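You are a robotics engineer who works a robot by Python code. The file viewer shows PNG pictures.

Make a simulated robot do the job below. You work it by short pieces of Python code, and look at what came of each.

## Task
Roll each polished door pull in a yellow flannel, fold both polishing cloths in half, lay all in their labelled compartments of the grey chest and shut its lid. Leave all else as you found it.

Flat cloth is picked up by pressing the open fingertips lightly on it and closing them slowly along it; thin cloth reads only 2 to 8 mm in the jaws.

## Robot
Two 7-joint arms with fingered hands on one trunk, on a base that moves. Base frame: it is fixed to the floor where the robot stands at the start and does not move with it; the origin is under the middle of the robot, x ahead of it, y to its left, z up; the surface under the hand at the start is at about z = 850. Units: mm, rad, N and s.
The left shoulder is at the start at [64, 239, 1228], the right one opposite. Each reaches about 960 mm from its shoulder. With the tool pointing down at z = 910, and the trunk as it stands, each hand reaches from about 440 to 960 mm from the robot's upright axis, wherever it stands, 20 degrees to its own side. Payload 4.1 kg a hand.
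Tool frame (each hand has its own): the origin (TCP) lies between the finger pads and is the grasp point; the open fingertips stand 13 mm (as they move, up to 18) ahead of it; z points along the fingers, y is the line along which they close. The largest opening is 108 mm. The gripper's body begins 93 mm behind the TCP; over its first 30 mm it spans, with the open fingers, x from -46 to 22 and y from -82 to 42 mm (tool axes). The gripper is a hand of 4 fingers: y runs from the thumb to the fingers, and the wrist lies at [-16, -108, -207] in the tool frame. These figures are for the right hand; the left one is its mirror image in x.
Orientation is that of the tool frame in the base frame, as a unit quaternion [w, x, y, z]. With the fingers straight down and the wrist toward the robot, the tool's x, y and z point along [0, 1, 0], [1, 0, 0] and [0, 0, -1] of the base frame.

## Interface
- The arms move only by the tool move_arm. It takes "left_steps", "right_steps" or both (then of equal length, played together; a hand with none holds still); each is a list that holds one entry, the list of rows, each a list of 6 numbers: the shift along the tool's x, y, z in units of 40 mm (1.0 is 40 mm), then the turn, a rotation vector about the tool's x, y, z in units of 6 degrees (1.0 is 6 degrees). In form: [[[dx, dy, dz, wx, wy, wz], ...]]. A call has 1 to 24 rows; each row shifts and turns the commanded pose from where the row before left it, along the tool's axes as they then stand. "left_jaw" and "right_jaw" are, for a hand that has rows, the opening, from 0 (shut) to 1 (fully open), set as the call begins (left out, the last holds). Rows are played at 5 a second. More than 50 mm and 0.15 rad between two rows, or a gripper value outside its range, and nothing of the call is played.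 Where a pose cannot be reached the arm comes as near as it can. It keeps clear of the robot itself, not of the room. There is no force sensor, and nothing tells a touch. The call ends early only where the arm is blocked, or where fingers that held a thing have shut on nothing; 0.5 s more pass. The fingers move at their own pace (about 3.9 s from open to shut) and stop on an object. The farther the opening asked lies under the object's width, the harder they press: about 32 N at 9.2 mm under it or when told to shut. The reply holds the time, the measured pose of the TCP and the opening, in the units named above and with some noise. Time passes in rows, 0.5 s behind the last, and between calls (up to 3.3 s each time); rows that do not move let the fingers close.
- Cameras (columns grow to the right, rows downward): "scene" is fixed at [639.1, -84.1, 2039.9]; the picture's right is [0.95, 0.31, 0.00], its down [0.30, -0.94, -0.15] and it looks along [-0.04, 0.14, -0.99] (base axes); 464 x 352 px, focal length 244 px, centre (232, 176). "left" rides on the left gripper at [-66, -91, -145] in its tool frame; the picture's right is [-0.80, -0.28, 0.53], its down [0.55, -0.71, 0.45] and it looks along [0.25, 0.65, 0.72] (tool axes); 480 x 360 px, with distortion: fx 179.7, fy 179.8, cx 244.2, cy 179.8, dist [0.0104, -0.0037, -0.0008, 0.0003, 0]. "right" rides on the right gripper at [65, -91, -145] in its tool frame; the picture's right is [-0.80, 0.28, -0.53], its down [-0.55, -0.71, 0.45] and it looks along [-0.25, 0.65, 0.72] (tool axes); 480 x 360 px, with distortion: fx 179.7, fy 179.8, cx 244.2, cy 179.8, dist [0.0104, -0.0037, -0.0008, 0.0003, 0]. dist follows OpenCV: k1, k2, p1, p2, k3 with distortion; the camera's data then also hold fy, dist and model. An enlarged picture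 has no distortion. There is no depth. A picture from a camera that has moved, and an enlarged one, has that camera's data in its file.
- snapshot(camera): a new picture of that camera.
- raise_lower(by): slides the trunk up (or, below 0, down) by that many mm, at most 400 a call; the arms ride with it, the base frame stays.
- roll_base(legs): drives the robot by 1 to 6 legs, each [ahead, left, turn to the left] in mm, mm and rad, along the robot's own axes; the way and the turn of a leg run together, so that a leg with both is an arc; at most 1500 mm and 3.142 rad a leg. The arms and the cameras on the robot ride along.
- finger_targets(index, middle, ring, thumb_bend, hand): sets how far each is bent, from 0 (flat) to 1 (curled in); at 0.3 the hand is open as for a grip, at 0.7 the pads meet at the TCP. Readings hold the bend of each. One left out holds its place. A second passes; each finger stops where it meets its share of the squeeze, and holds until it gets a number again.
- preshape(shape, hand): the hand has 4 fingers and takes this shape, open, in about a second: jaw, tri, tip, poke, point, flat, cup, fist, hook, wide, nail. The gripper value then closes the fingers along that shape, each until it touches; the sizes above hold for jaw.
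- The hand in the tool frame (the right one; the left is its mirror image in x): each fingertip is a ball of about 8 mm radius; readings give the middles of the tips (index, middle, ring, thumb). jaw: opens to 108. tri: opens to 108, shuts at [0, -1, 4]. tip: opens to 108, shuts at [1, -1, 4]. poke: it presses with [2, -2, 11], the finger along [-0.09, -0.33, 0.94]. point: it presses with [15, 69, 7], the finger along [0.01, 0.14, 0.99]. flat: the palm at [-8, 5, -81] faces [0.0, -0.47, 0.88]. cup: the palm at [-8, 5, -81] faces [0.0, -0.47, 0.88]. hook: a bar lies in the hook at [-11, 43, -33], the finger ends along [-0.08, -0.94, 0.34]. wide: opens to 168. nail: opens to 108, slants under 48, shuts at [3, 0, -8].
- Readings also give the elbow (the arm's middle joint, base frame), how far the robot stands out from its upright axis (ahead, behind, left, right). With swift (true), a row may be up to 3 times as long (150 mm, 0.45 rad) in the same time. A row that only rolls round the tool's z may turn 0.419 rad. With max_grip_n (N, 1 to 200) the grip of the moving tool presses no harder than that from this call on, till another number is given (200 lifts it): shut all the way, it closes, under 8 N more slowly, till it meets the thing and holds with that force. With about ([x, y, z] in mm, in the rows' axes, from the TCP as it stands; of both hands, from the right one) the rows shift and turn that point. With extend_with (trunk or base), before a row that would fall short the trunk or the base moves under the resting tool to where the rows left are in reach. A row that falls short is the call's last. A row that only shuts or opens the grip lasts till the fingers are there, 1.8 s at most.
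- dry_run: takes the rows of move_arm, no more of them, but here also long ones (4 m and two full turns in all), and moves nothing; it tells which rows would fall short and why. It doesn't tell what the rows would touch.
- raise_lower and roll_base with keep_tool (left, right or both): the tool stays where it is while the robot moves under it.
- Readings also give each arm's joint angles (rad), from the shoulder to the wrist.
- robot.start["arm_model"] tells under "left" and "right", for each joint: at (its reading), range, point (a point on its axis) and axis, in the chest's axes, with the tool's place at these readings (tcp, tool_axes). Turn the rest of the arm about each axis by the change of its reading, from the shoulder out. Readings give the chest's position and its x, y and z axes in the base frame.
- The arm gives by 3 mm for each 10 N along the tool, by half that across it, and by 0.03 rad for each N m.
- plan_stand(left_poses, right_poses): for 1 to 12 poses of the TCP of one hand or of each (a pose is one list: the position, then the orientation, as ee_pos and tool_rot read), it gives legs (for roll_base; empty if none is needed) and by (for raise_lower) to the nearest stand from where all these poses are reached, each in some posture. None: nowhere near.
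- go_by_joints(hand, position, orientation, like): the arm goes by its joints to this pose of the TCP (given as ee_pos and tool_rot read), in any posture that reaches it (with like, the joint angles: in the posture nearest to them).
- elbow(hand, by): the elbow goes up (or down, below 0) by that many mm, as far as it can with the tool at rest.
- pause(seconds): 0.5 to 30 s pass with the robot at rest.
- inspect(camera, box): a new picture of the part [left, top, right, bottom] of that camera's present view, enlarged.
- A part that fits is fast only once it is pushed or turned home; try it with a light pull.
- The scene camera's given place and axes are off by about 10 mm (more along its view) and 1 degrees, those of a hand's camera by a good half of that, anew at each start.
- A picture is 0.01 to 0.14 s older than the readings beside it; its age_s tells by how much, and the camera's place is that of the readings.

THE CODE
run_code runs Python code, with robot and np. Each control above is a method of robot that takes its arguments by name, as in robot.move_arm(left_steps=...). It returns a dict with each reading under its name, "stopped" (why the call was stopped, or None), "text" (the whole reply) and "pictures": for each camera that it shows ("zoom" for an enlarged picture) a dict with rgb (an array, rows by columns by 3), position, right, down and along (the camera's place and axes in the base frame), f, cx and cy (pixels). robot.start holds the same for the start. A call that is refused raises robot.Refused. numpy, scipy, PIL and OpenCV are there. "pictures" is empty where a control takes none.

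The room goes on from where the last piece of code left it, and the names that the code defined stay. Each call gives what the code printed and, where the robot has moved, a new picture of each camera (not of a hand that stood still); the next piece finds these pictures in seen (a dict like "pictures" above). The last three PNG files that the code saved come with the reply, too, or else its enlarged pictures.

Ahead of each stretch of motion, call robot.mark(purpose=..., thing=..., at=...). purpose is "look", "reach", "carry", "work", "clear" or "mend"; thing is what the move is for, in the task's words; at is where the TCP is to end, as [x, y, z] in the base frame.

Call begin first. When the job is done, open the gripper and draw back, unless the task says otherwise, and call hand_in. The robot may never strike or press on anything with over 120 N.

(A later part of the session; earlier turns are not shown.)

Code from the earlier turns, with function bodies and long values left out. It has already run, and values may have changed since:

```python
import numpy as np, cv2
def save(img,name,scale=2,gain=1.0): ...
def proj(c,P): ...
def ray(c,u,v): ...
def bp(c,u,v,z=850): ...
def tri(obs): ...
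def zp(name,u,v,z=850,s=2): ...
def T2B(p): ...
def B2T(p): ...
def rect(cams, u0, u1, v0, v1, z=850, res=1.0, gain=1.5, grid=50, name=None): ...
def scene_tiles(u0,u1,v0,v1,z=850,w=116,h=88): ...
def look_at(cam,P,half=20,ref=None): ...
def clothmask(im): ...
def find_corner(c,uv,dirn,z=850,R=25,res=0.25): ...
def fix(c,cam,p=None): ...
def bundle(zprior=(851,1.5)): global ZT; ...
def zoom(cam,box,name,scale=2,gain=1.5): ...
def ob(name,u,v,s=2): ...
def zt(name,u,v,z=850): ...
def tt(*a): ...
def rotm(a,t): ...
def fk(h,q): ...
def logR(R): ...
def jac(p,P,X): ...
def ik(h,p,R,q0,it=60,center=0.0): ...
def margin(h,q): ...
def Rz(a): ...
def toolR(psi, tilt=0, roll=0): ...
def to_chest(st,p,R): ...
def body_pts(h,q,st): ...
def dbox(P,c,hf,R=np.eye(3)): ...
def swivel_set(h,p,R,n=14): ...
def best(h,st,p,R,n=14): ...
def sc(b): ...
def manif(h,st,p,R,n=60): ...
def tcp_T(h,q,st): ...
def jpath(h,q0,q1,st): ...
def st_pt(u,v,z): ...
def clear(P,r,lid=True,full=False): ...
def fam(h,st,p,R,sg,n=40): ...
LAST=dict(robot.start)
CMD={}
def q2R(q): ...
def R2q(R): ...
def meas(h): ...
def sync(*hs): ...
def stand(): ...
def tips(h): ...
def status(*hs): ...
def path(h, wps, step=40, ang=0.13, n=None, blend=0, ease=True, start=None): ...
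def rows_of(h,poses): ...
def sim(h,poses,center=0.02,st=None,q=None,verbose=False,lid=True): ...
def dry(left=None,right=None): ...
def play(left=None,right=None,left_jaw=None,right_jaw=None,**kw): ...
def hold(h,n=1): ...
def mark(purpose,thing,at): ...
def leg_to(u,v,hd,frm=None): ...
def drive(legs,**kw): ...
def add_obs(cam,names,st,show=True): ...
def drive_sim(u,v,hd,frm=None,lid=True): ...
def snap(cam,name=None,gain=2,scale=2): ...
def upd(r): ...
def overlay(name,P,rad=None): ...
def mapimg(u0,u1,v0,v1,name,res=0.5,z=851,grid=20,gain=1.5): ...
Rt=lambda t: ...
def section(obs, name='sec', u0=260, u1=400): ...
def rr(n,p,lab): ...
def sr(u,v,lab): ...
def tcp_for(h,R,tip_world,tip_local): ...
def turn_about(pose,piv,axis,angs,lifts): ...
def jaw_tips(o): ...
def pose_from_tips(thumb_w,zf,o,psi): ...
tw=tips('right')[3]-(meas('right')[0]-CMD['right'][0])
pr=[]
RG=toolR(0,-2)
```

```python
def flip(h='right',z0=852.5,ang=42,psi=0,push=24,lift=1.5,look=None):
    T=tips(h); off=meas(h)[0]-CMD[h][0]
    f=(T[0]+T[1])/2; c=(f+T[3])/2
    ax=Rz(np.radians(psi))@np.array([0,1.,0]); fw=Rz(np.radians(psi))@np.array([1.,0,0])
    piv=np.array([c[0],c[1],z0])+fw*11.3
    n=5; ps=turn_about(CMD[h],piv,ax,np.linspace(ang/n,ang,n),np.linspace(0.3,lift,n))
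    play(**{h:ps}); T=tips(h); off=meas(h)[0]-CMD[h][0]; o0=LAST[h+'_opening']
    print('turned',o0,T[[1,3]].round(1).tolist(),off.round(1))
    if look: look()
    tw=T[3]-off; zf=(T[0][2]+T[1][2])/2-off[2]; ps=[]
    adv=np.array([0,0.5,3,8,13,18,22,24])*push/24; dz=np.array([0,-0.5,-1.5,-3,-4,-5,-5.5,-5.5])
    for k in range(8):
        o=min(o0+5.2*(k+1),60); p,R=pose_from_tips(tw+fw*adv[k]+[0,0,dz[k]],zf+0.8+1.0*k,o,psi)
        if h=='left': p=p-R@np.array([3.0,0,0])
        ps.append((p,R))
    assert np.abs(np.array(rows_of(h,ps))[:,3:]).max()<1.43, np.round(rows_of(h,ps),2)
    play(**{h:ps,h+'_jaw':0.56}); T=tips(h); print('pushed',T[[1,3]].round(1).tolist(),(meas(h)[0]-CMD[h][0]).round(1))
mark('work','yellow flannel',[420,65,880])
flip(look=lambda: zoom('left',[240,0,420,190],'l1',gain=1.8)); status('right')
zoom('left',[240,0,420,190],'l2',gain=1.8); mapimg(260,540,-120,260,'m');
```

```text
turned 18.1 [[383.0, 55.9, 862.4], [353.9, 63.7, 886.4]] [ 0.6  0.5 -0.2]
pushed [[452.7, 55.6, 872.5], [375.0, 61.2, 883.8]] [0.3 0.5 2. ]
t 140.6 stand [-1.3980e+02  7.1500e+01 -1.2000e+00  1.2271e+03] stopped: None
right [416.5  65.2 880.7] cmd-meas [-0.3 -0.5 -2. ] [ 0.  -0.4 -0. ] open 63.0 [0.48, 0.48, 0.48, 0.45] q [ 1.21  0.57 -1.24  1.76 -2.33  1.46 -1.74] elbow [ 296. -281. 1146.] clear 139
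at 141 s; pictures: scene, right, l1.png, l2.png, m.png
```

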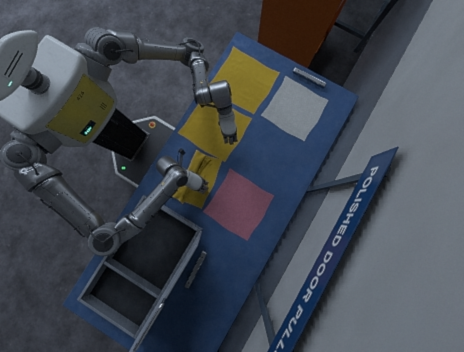

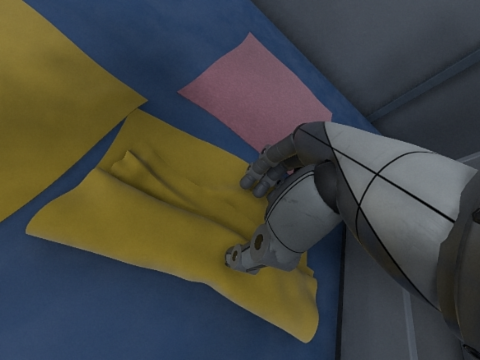

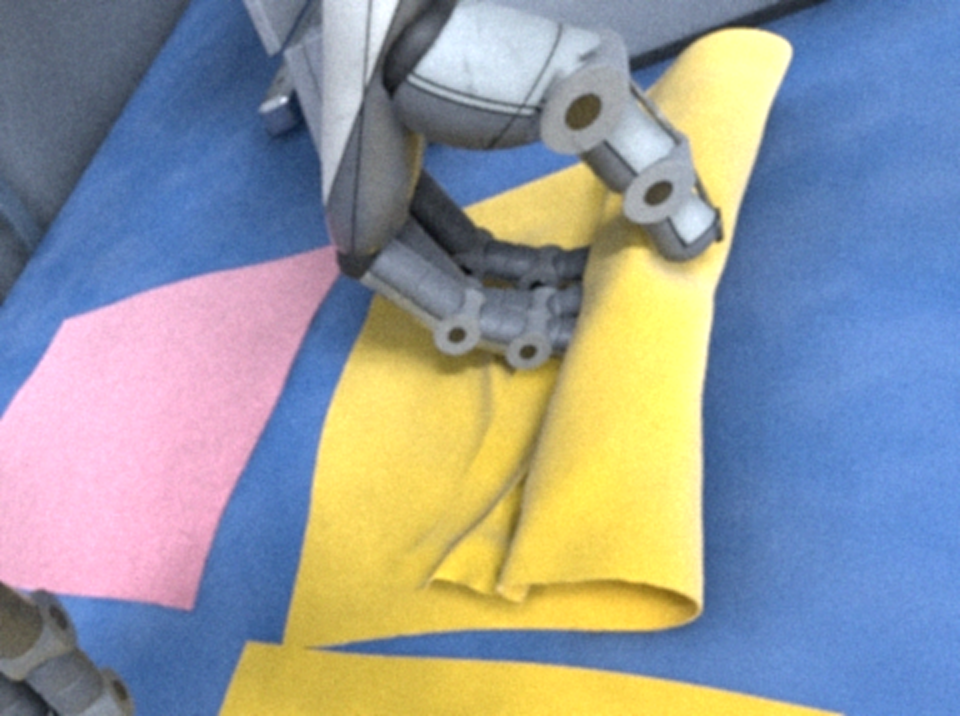

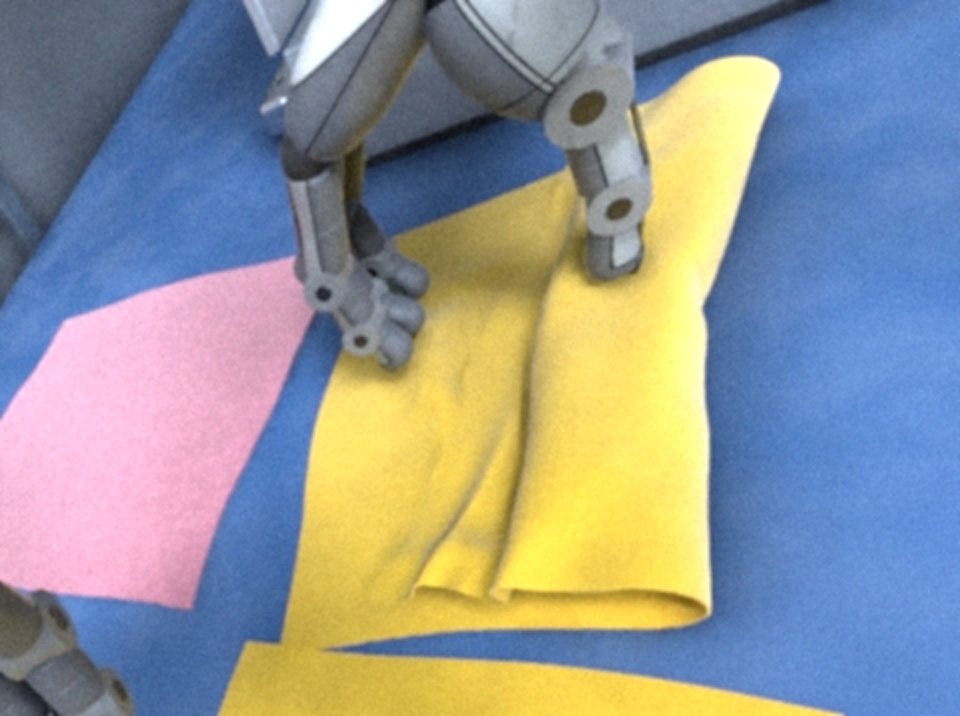

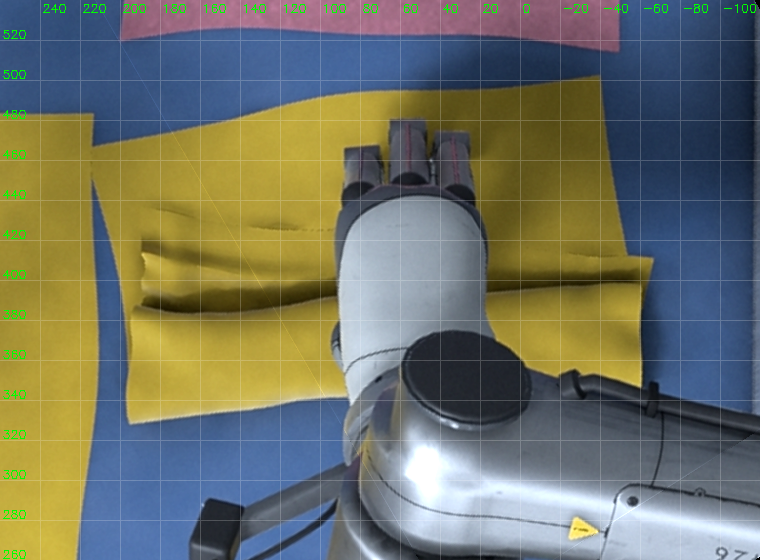

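```python
RH=toolR(2,6); FT=np.array([0,38.7,4.3])
a=tcp_for('right',RH,[388,64,900],FT); b=tcp_for('right',RH,[387,64,881.5],FT)
mark('work','yellow flannel',b+[32,0,-8])
r=play(right=path('right',[(CMD['right'][0]+[-8,0,22],None),(a,RH)],n=4,blend=0.3)+path('right',[(b,RH)],n=2,start=(a,RH))); status('right'); print(tips('right').round(1))
zoom('left',[240,0,420,190],'l1',gain=1.8)
for du,dz in ((9,0),(18,-2.5)):
    r=play(right=path('right',[(b+[du,0,dz],RH)],n=2,ease=False)); print(du,(meas('right')[0]-CMD['right'][0]).round(1),tips('right')[:2].round(1).tolist())
zoom('left',[240,0,420,190],'l2',gain=1.8); mapimg(260,540,-120,260,'m');
```

```text
t 142.1 stand [-1.3920e+02  7.1300e+01 -1.2000e+00  1.2273e+03] stopped: None
right [349.1  63.  889.6] cmd-meas [-0.2 -0.4  0.2] [-0.2  0.  -0. ] open 60.1 [0.47, 0.48, 0.48, 0.48] q [ 1.2   0.59 -1.26  2.   -2.38  1.58 -1.59] elbow [ 293. -288. 1143.] clear 137
[[386.   74.  881.3]
 [387.1  53.9 881.5]
 [388.4  37.1 885.8]
 [311.1  57.4 890.5]]
9 [ 0.4 -0.2 -0.5] [[395.2, 73.5, 880.9], [396.3, 53.4, 881.1]]
18 [ 0.3 -0.1 -0.8] [[404.1, 73.5, 878.1], [405.2, 53.5, 878.3]]
at 144 s; pictures: scene, right, l1.png, l2.png, m.png
```

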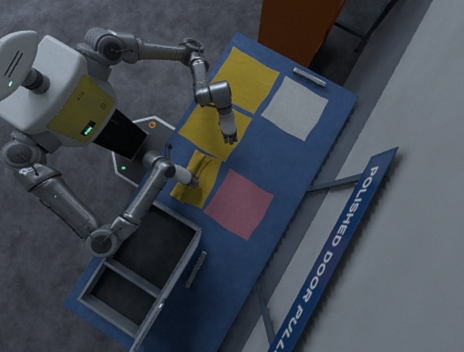

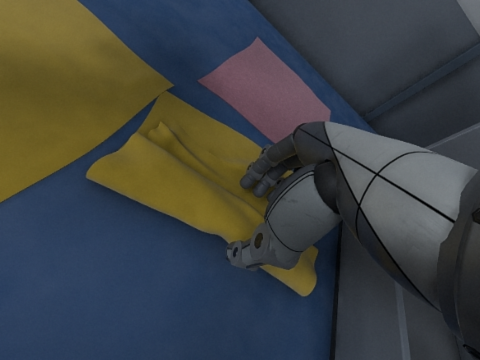

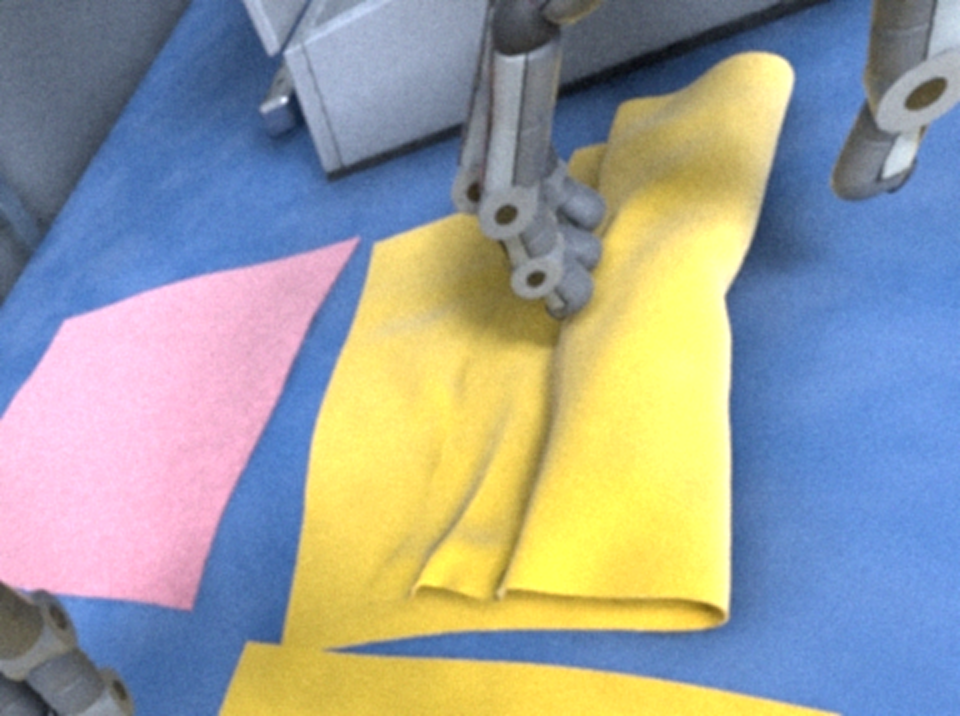

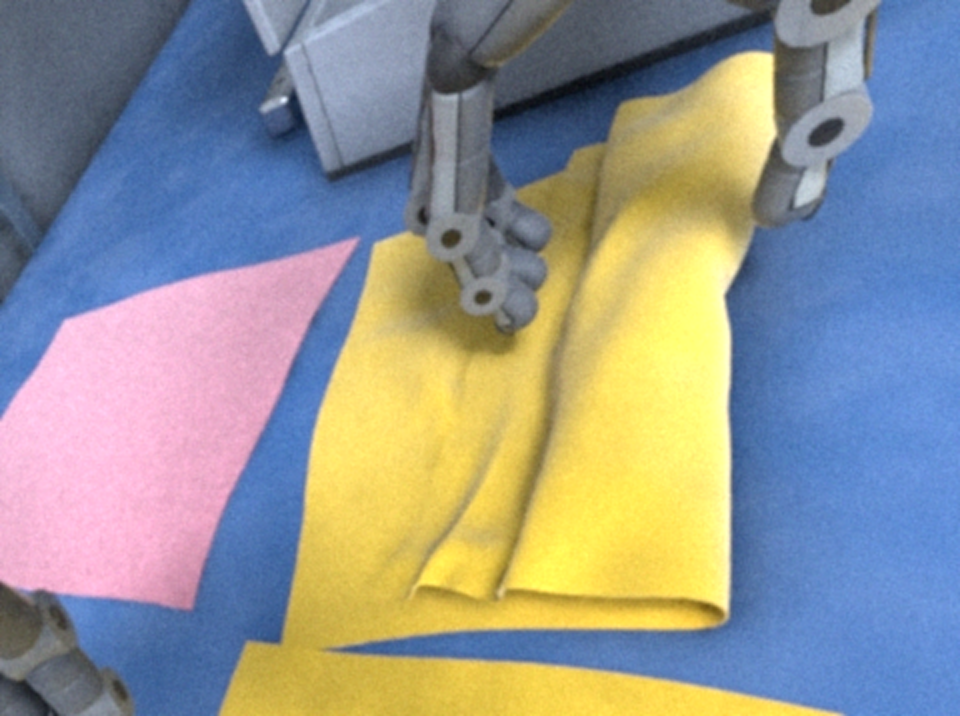

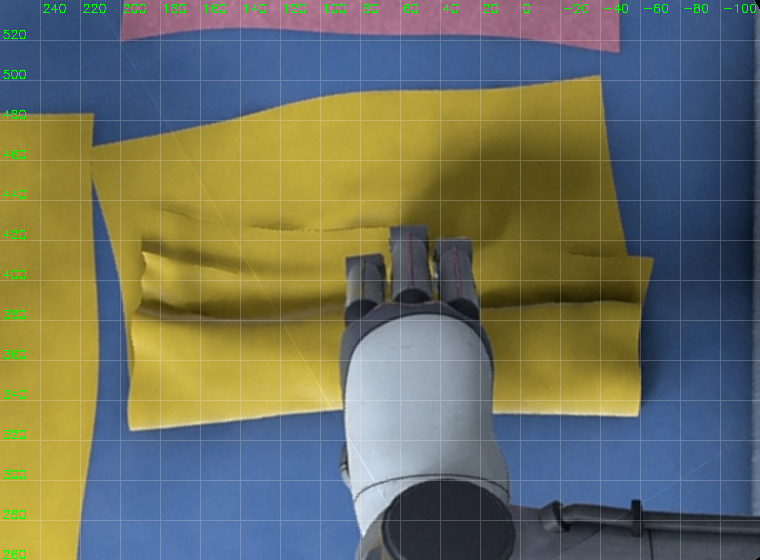

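```python
b=tcp_for('right',RH,[379,64,879],FT)
r=play(right=path('right',[(CMD['right'][0]+[-6,0,12],RH),(b+[0,0,12],RH),(b,RH)],n=5,blend=0.2)); 
def dfl(h='right'): return (meas(h)[0]-CMD[h][0]).round(1)
print(0,dfl(),tips('right')[:2].round(1).tolist())
zoom('left',[240,0,420,190],'l1',gain=1.8)
if dfl()[2]>1.2:
  for du,dz in ((8,0),(16,-2.5)):
    r=play(right=path('right',[(b+[du,0,dz],RH)],n=2,ease=False)); print(du,dfl(),tips('right')[:2].round(1).tolist())
zoom('left',[240,0,420,190],'l2',gain=1.8); mapimg(260,540,-120,260,'m');
```

```text
0 [1.7 0.5 2.5] [[379.6, 74.2, 881.9], [378.9, 54.5, 883.2]]
8 [ 0.3 -0.3 -0.5] [[384.7, 72.8, 879.4], [386.1, 53.8, 879.4]]
16 [ 0.8 -0.  -0.3] [[393.1, 73.2, 877.0], [395.8, 53.5, 876.7]]
at 147 s; pictures: scene, right, l1.png, l2.png, m.png
```

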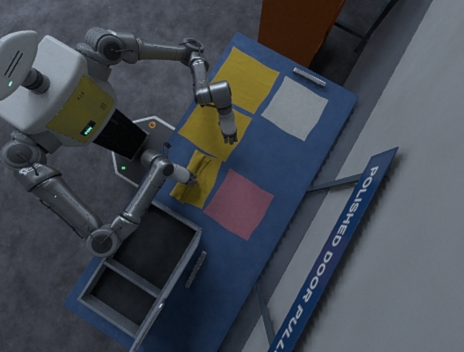

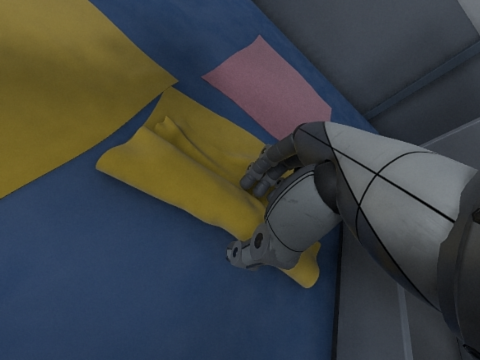

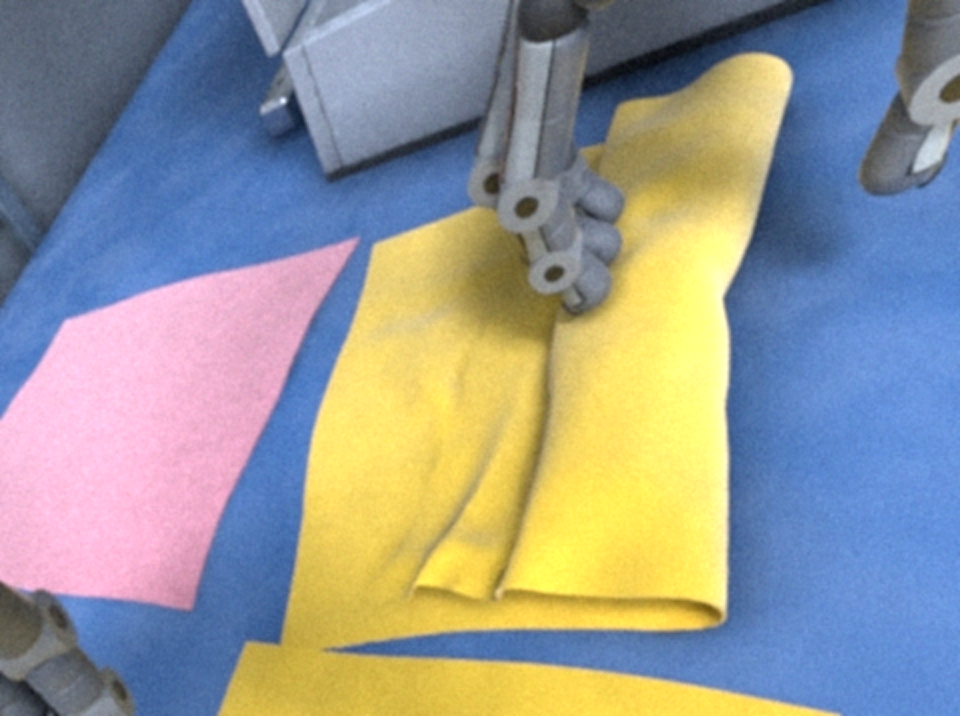

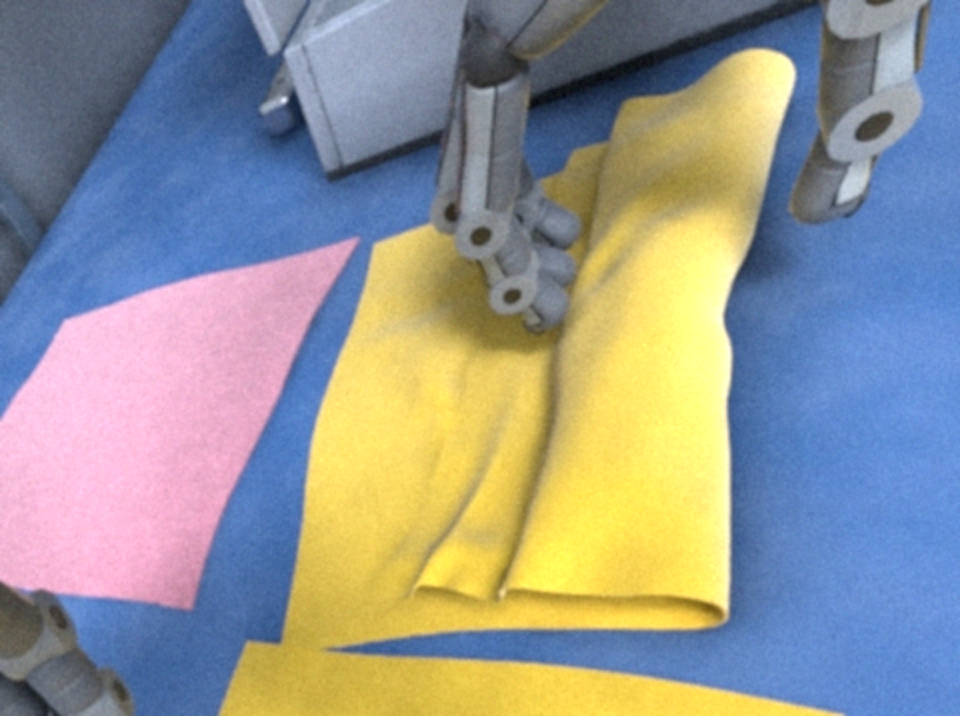

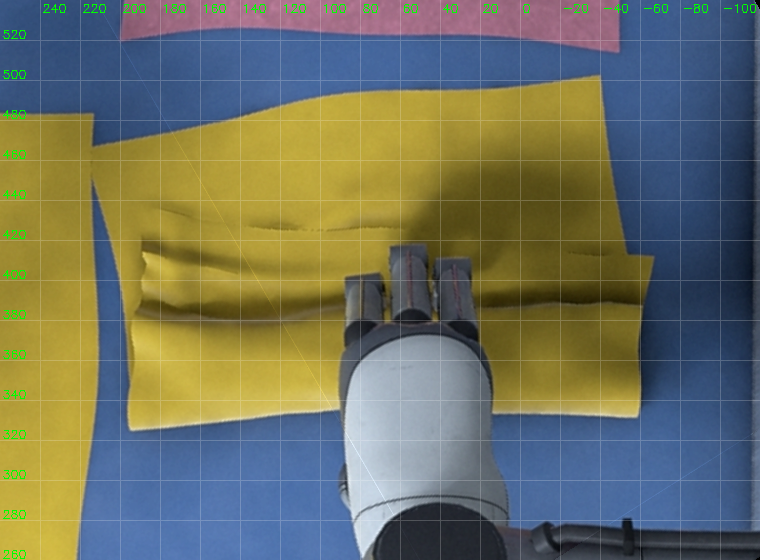

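```python
RG=toolR(1,-3)
mark('reach','yellow flannel',[339,64,870])
r=play(right=path('right',[([356,64,870],RG)],n=2)); print(dfl(),tips('right').round(1))
r=play(right=path('right',[([339,64,870],RG)],n=7,ease=False),right_jaw=0.15,max_grip_n=20); status('right'); print(tips('right').round(1))
zoom('left',[240,0,440,190],'l2',gain=1.8); snap('right',gain=1.8); mapimg(260,540,-120,260,'m');
```

```text
[-0.1 -0.   0.3] [[392.2  73.7 868.5]
 [394.5  54.1 868.5]
 [394.8  37.3 872.5]
 [318.1  59.1 865.3]]
t 150.0 stand [-1.3970e+02  7.1400e+01 -1.2000e+00  1.2273e+03] stopped: None
right [339.9  64.  870. ] cmd-meas [-0.9  0.   0. ] [-0.1 -0.1  0.1] open 19.9 [0.63, 0.63, 0.63, 0.61] q [ 1.17  0.55 -1.34  2.1  -2.61  1.66 -1.46] elbow [ 290. -278. 1125.] clear 119
[[356.4  73.  865.5]
 [356.8  53.9 866.7]
 [356.2  35.9 870.1]
 [317.8  62.5 865. ]]
at 150 s; pictures: scene, right, l2.png, right.png, m.png
```

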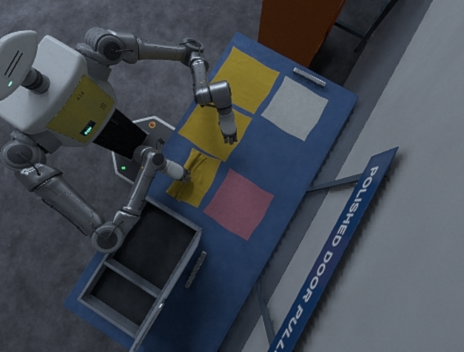

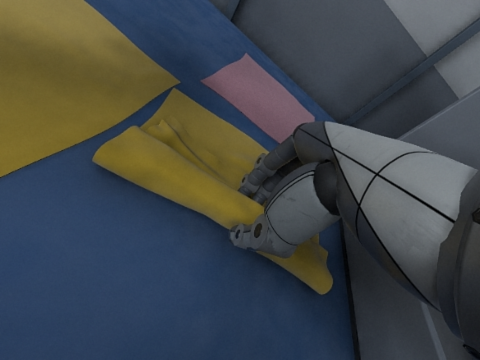

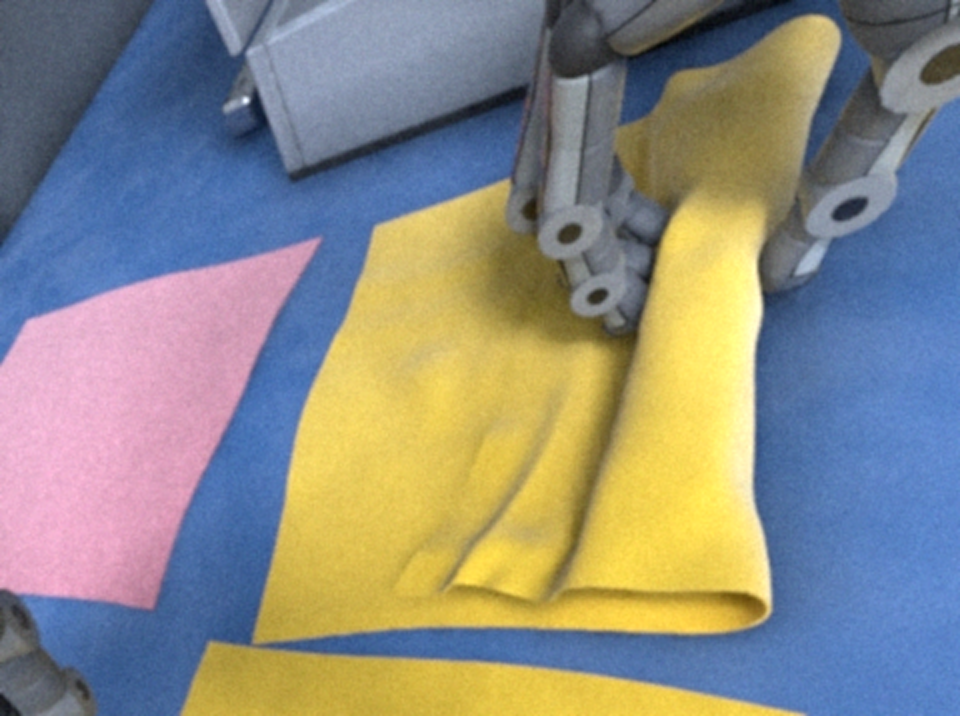

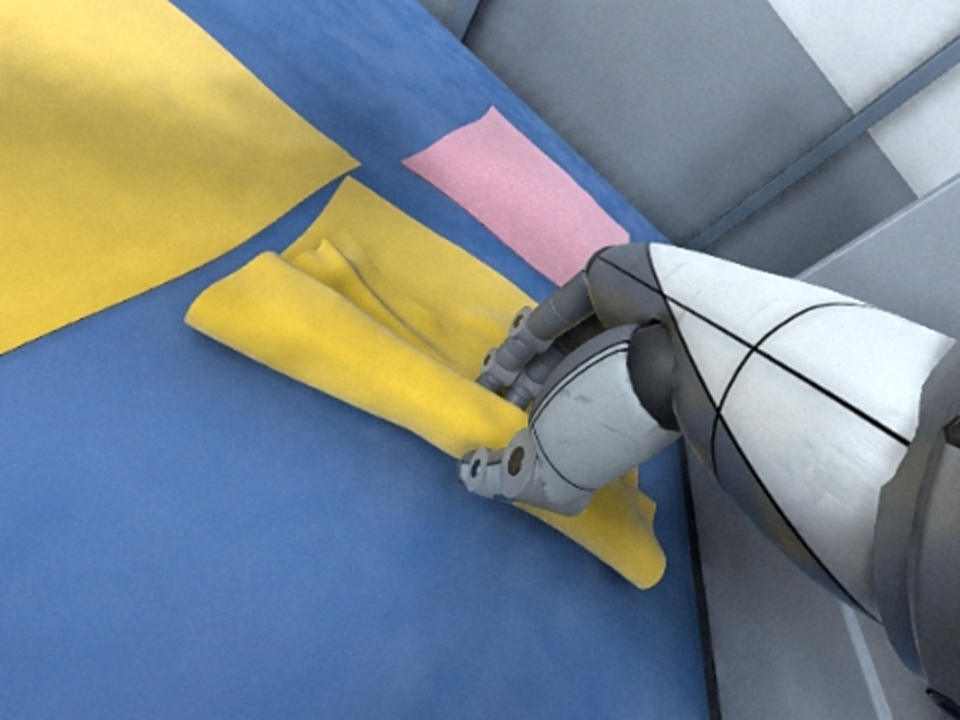

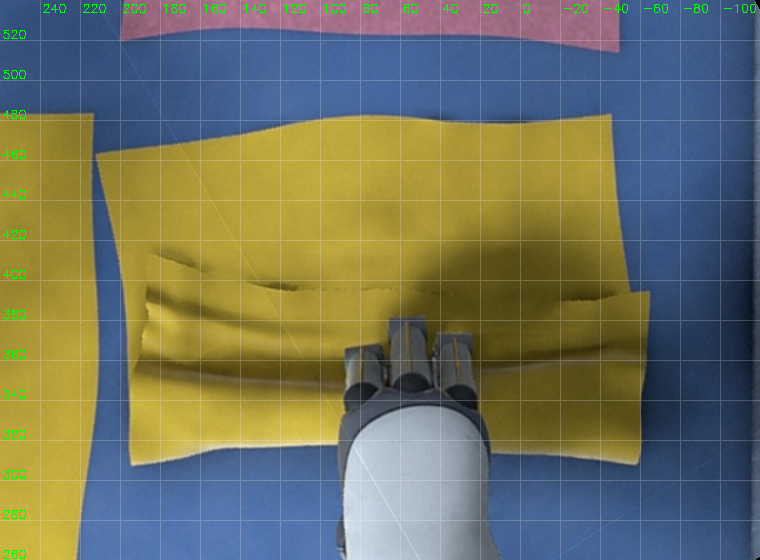

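```python
def turn_phase(h='right',z0=852.0,ang=32,psi=1,lift=3.5):
    T=tips(h); f=(T[0]+T[1])/2; c=(f+T[3])/2
    ax=Rz(np.radians(psi))@np.array([0,1.,0]); fw=Rz(np.radians(psi))@np.array([1.,0,0])
    piv=np.array([c[0],c[1],z0])+fw*10
    n=4; ps=turn_about(CMD[h],piv,ax,np.linspace(ang/n,ang,n),np.linspace(lift/n,lift,n))
    play(**{h:ps}); T=tips(h); print('turned',LAST[h+'_opening'],T[[1,3]].round(1).tolist(),dfl(h),'pivot',piv.round(1))
    return piv
def thumb_pose(h,tw,tilt,o,psi):
    R=toolR(psi,tilt); t=np.array([-1.5 if h=='right' else 1.5,-(o/2+9),2.6]); return np.asarray(tw,float)-R@t,R
mark('work','yellow flannel',[385,64,885])
piv=turn_phase()
zoom('left',[240,0,440,190],'l1',gain=1.8)
tw=tips('right')[3]-dfl()
ps=[thumb_pose('right',tw+[a,0,z],t,28,1) for a,z,t in [(0.5,-0.5,27),(1.5,-1.5,19),(2.5,-2,11),(3,-2,3)]]
print(np.round(rows_of('right',ps),2))
r=play(right=ps,right_jaw=0.26); print(LAST['right_opening'],tips('right').round(1),dfl())
zoom('left',[240,0,440,190],'l2',gain=1.8); snap('right',gain=1.8);
```

```text
turned 18.1 [[363.3, 53.8, 862.6], [328.5, 62.3, 881.7]] [ 0.8 -0.2 -0.8] pivot [347.2  63.1 852. ]
[[ 0.    0.02  0.03 -0.33 -0.    0.  ]
 [-0.    0.02 -0.07 -1.33  0.   -0.  ]
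 [-0.    0.01 -0.08 -1.33 -0.    0.  ]
 [-0.   -0.   -0.08 -1.33  0.   -0.  ]]
29.0 [[376.   73.1 875.4]
 [376.2  54.3 876.3]
 [378.1  38.  880.6]
 [331.4  63.1 879. ]] [ 0.6 -0.1 -0.8]
at 153 s; pictures: scene, right, l1.png, l2.png, right.png
```

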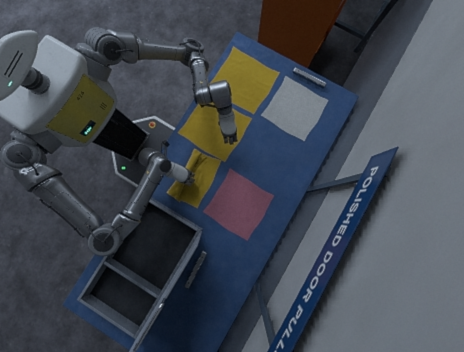

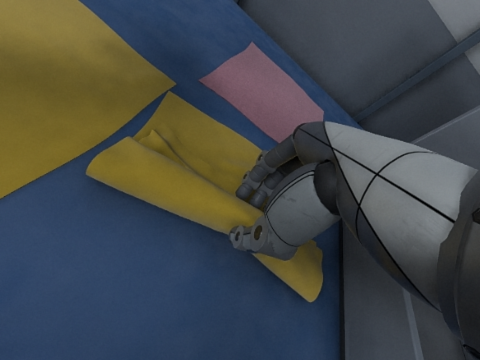

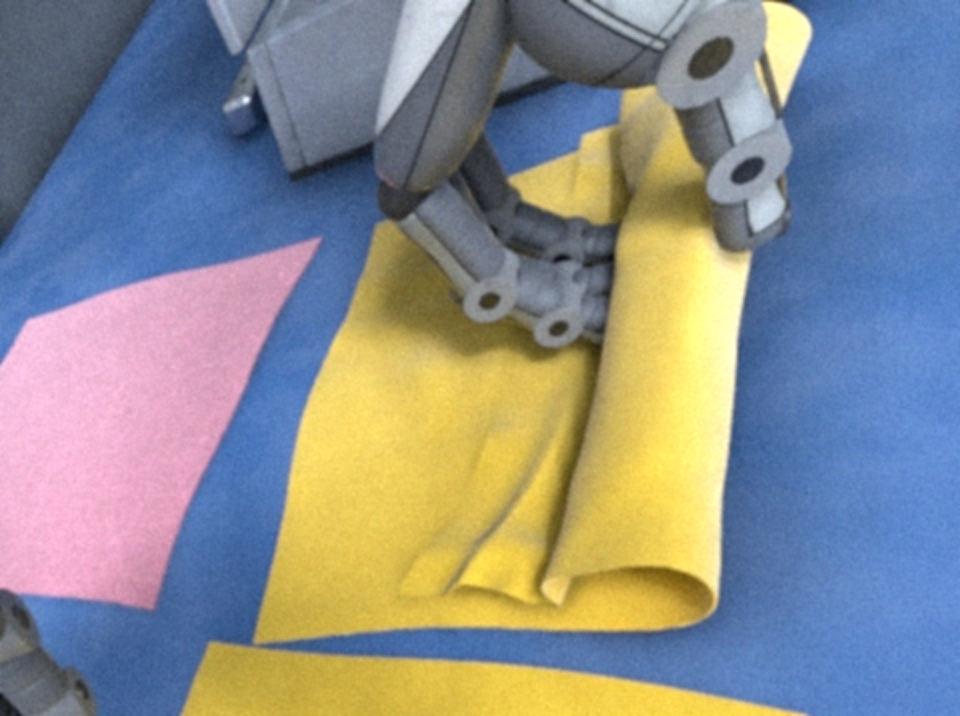

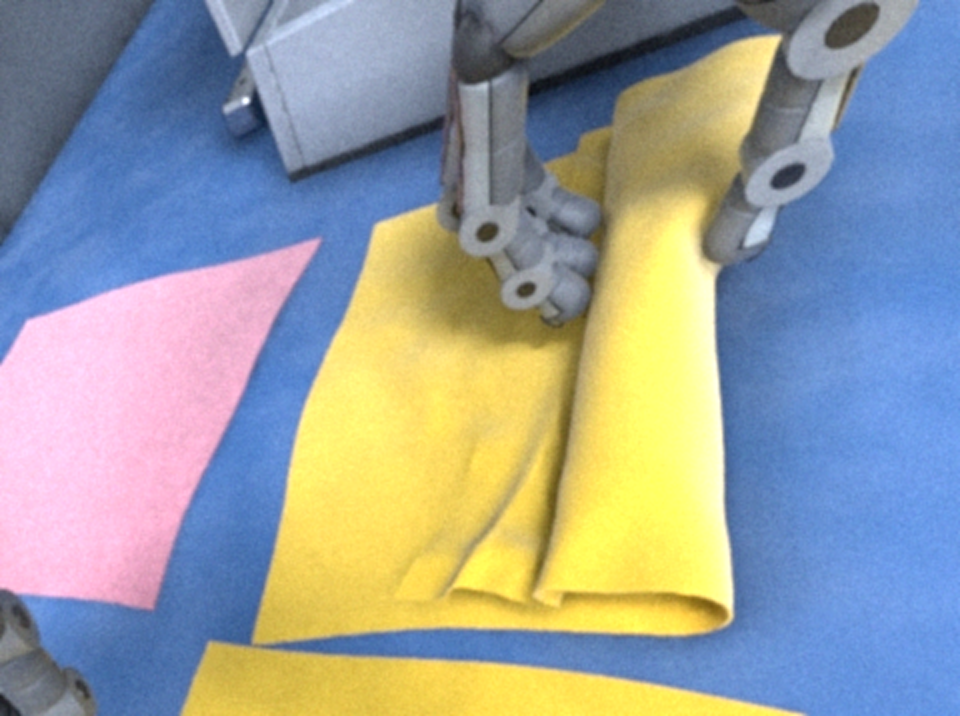

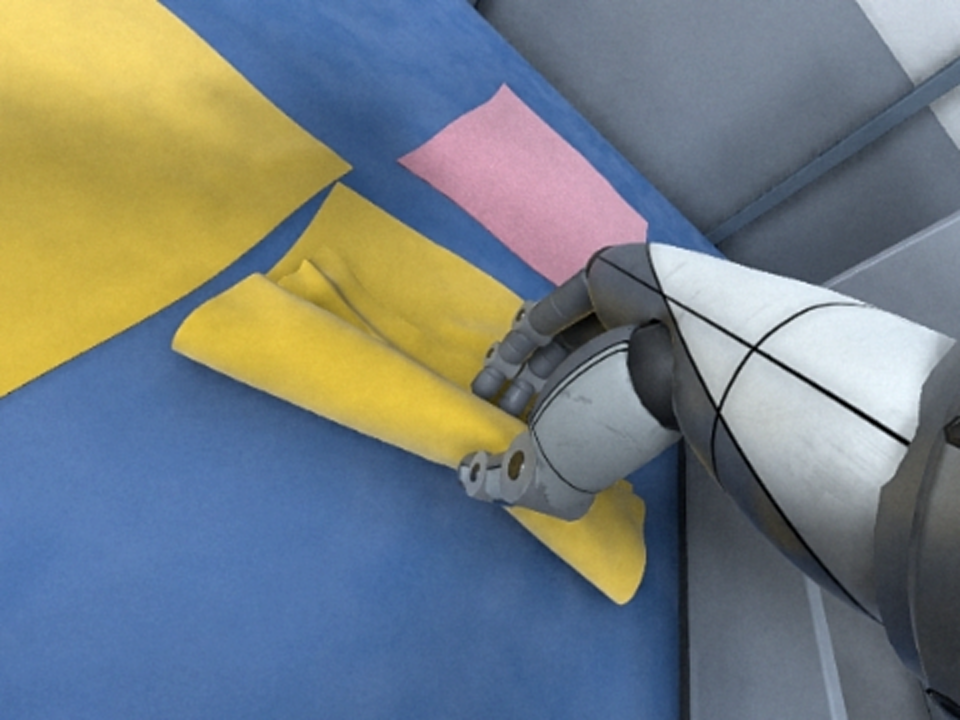

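```python
tw=tips('right')[3]-dfl()
ps=[thumb_pose('right',tw+[a,0,z],t,28,1) for a,z,t in [(4,1.5,-1),(10,3.5,-3),(17,4.5,-3),(24,4.5,-3)]]
r=play(right=ps); print(LAST['right_opening'],tips('right').round(1),dfl())
zoom('left',[240,0,440,190],'l2',gain=1.8); snap('right',gain=1.8); mapimg(260,540,-120,260,'m');
```

```text
27.9 [[400.   74.1 884.2]
 [400.2  55.3 885. ]
 [401.6  39.  889.5]
 [355.7  63.  884.3]] [ 0.4  0.2 -0.4]
at 154 s; pictures: scene, right, l2.png, right.png, m.png
```

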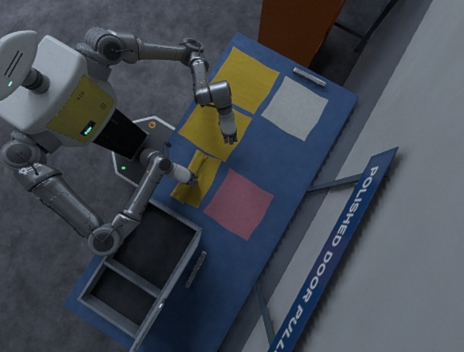

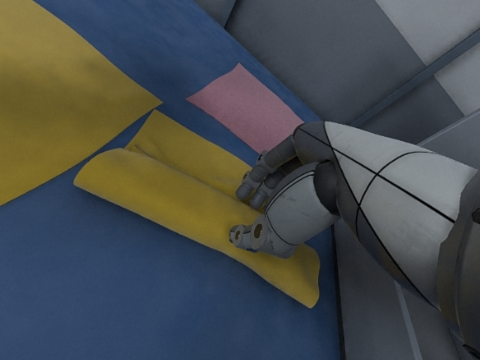

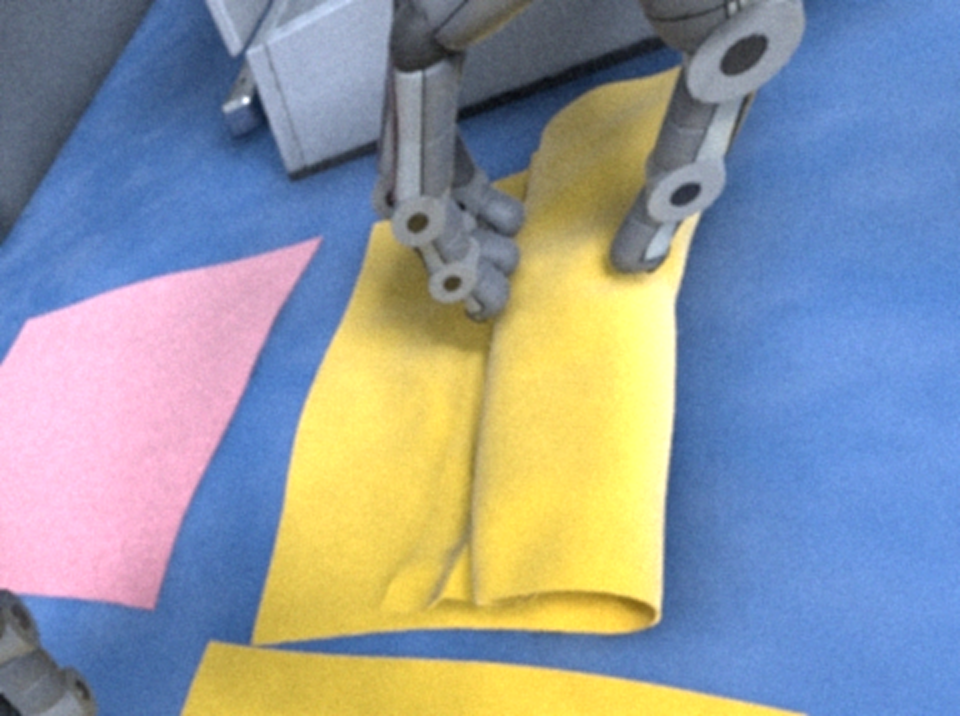

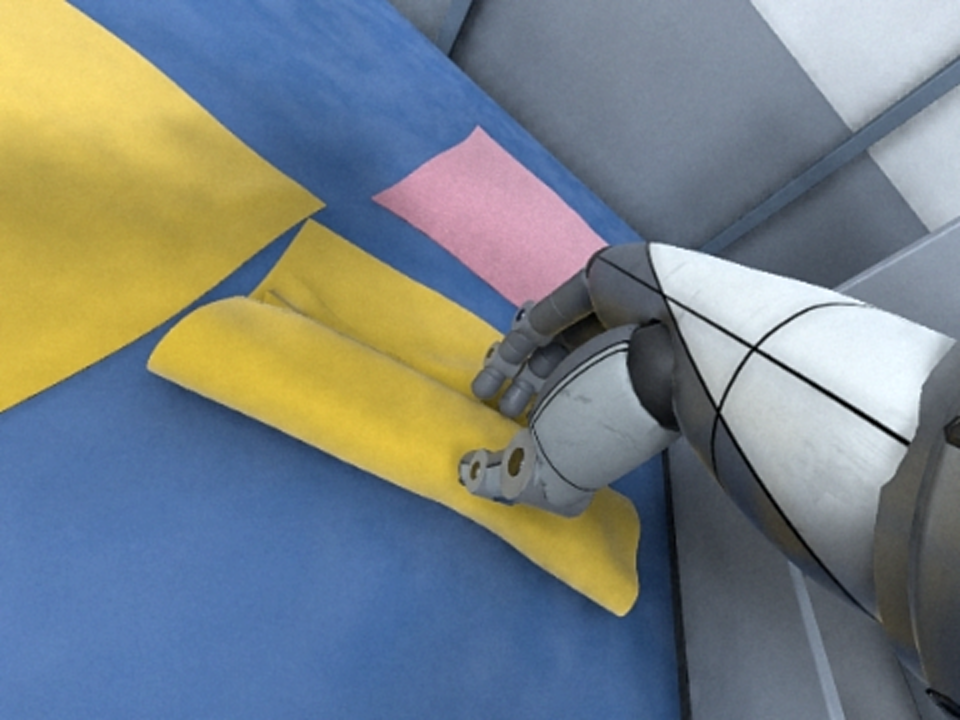

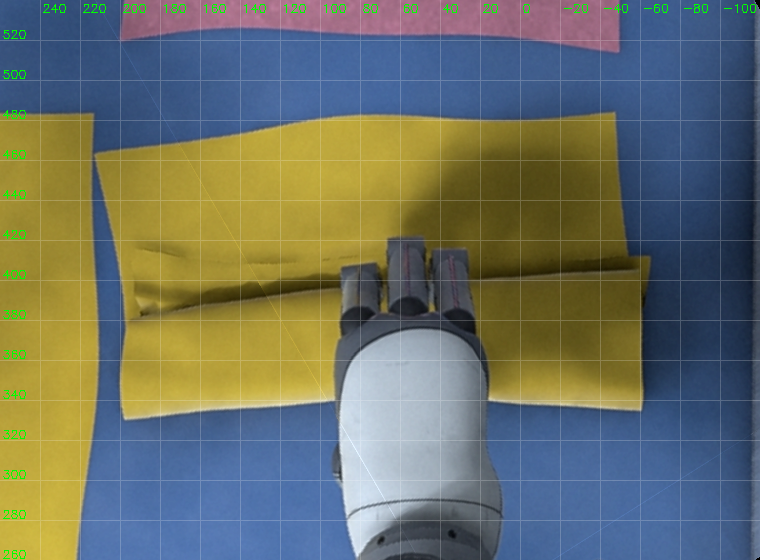

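```python
section([rr('right',(380,477),'R rear'),rr('right',(410,372),'R front'),rr('l2',(675,370),'L rear'),rr('l2',(485,370),'L front'),sr(338.5,100,'S rear'),sr(395,100,'S front')],u0=300,u1=440)
zoom('right',[60,130,260,270],'r2',gain=1.7)
zoom('scene',[168,150,222,212],'s2',gain=1.8);
```

```text
at 154 s; pictures: sec.png, r2.png, s2.png
```

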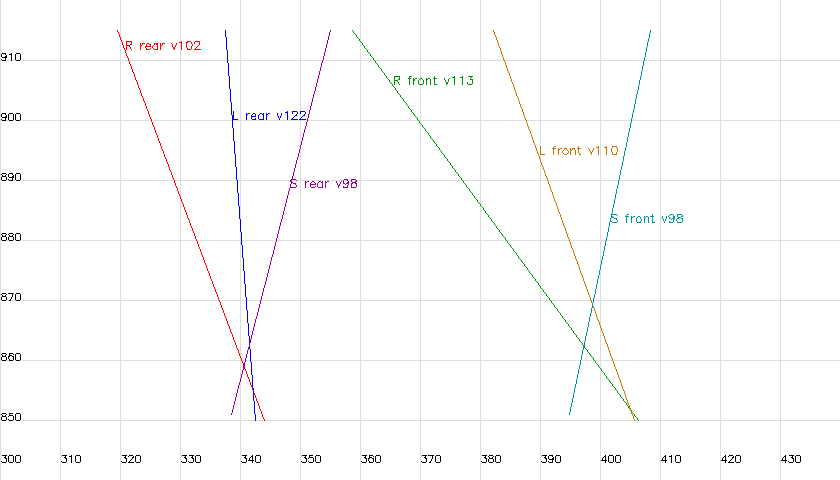

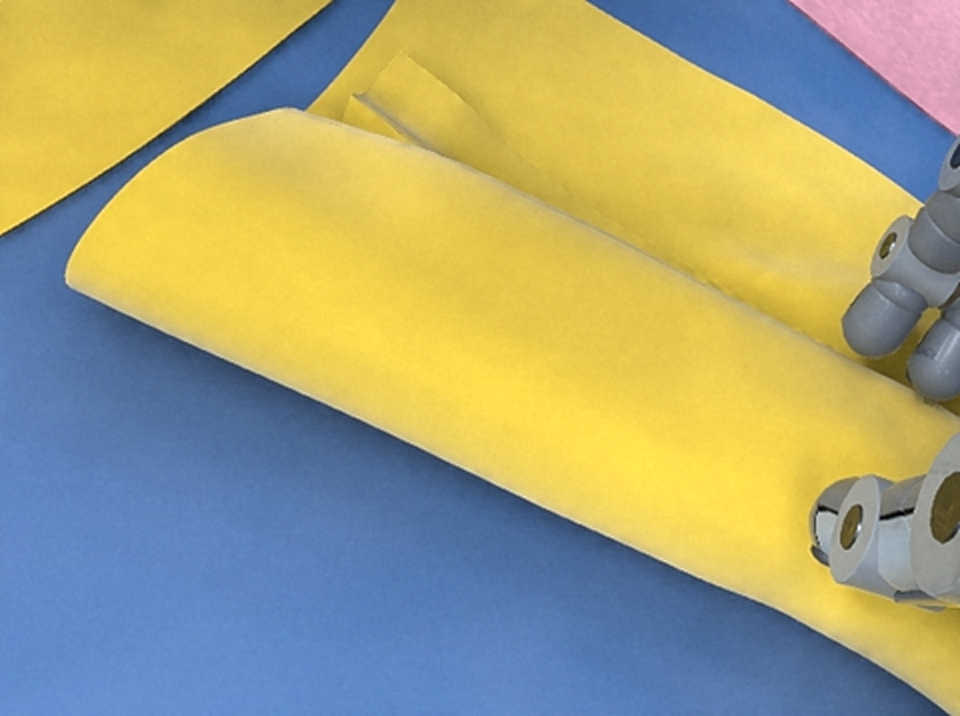

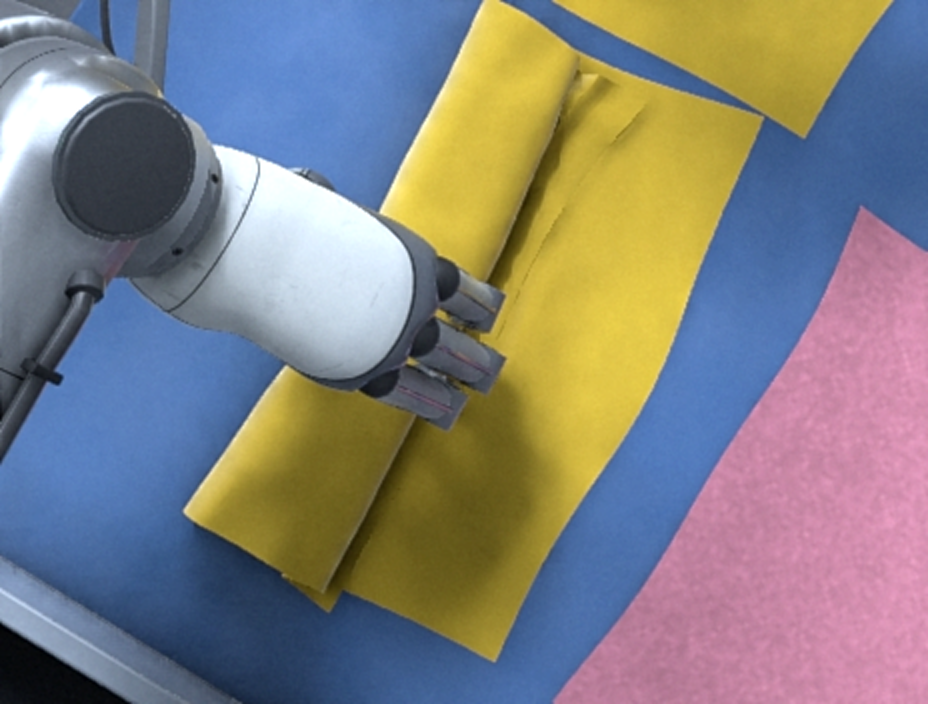

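```python
RG=toolR(1,0)
mark('mend','yellow flannel',[362,64,870])
r=play(right=path('right',[(CMD['right'][0]+[0,0,12],None),([362,64,897],RG)],n=4,blend=0.2),right_jaw=0.42)
r=play(right=path('right',[([362,64,870],RG)],n=3)); print(dfl(),tips('right').round(1))
if dfl()[2]<1.5:
    r=play(right=hold('right'),right_jaw=0.15); print(LAST['right_opening'],dfl(),tips('right').round(1))
zoom('left',[240,0,440,190],'l2',gain=1.8); mapimg(260,540,-120,260,'m');
```

```text
[ 0.4 -0.2 -0.6] [[392.4  73.4 865.7]
 [391.9  54.9 865. ]
 [393.3  37.8 869.5]
 [331.5  59.8 865.9]]
20.2 [-0.  -0.2 -0.1] [[378.4  72.8 865.7]
 [379.   54.2 866. ]
 [380.   36.6 869. ]
 [339.3  62.1 867.2]]
at 158 s; pictures: scene, right, l2.png, m.png
```

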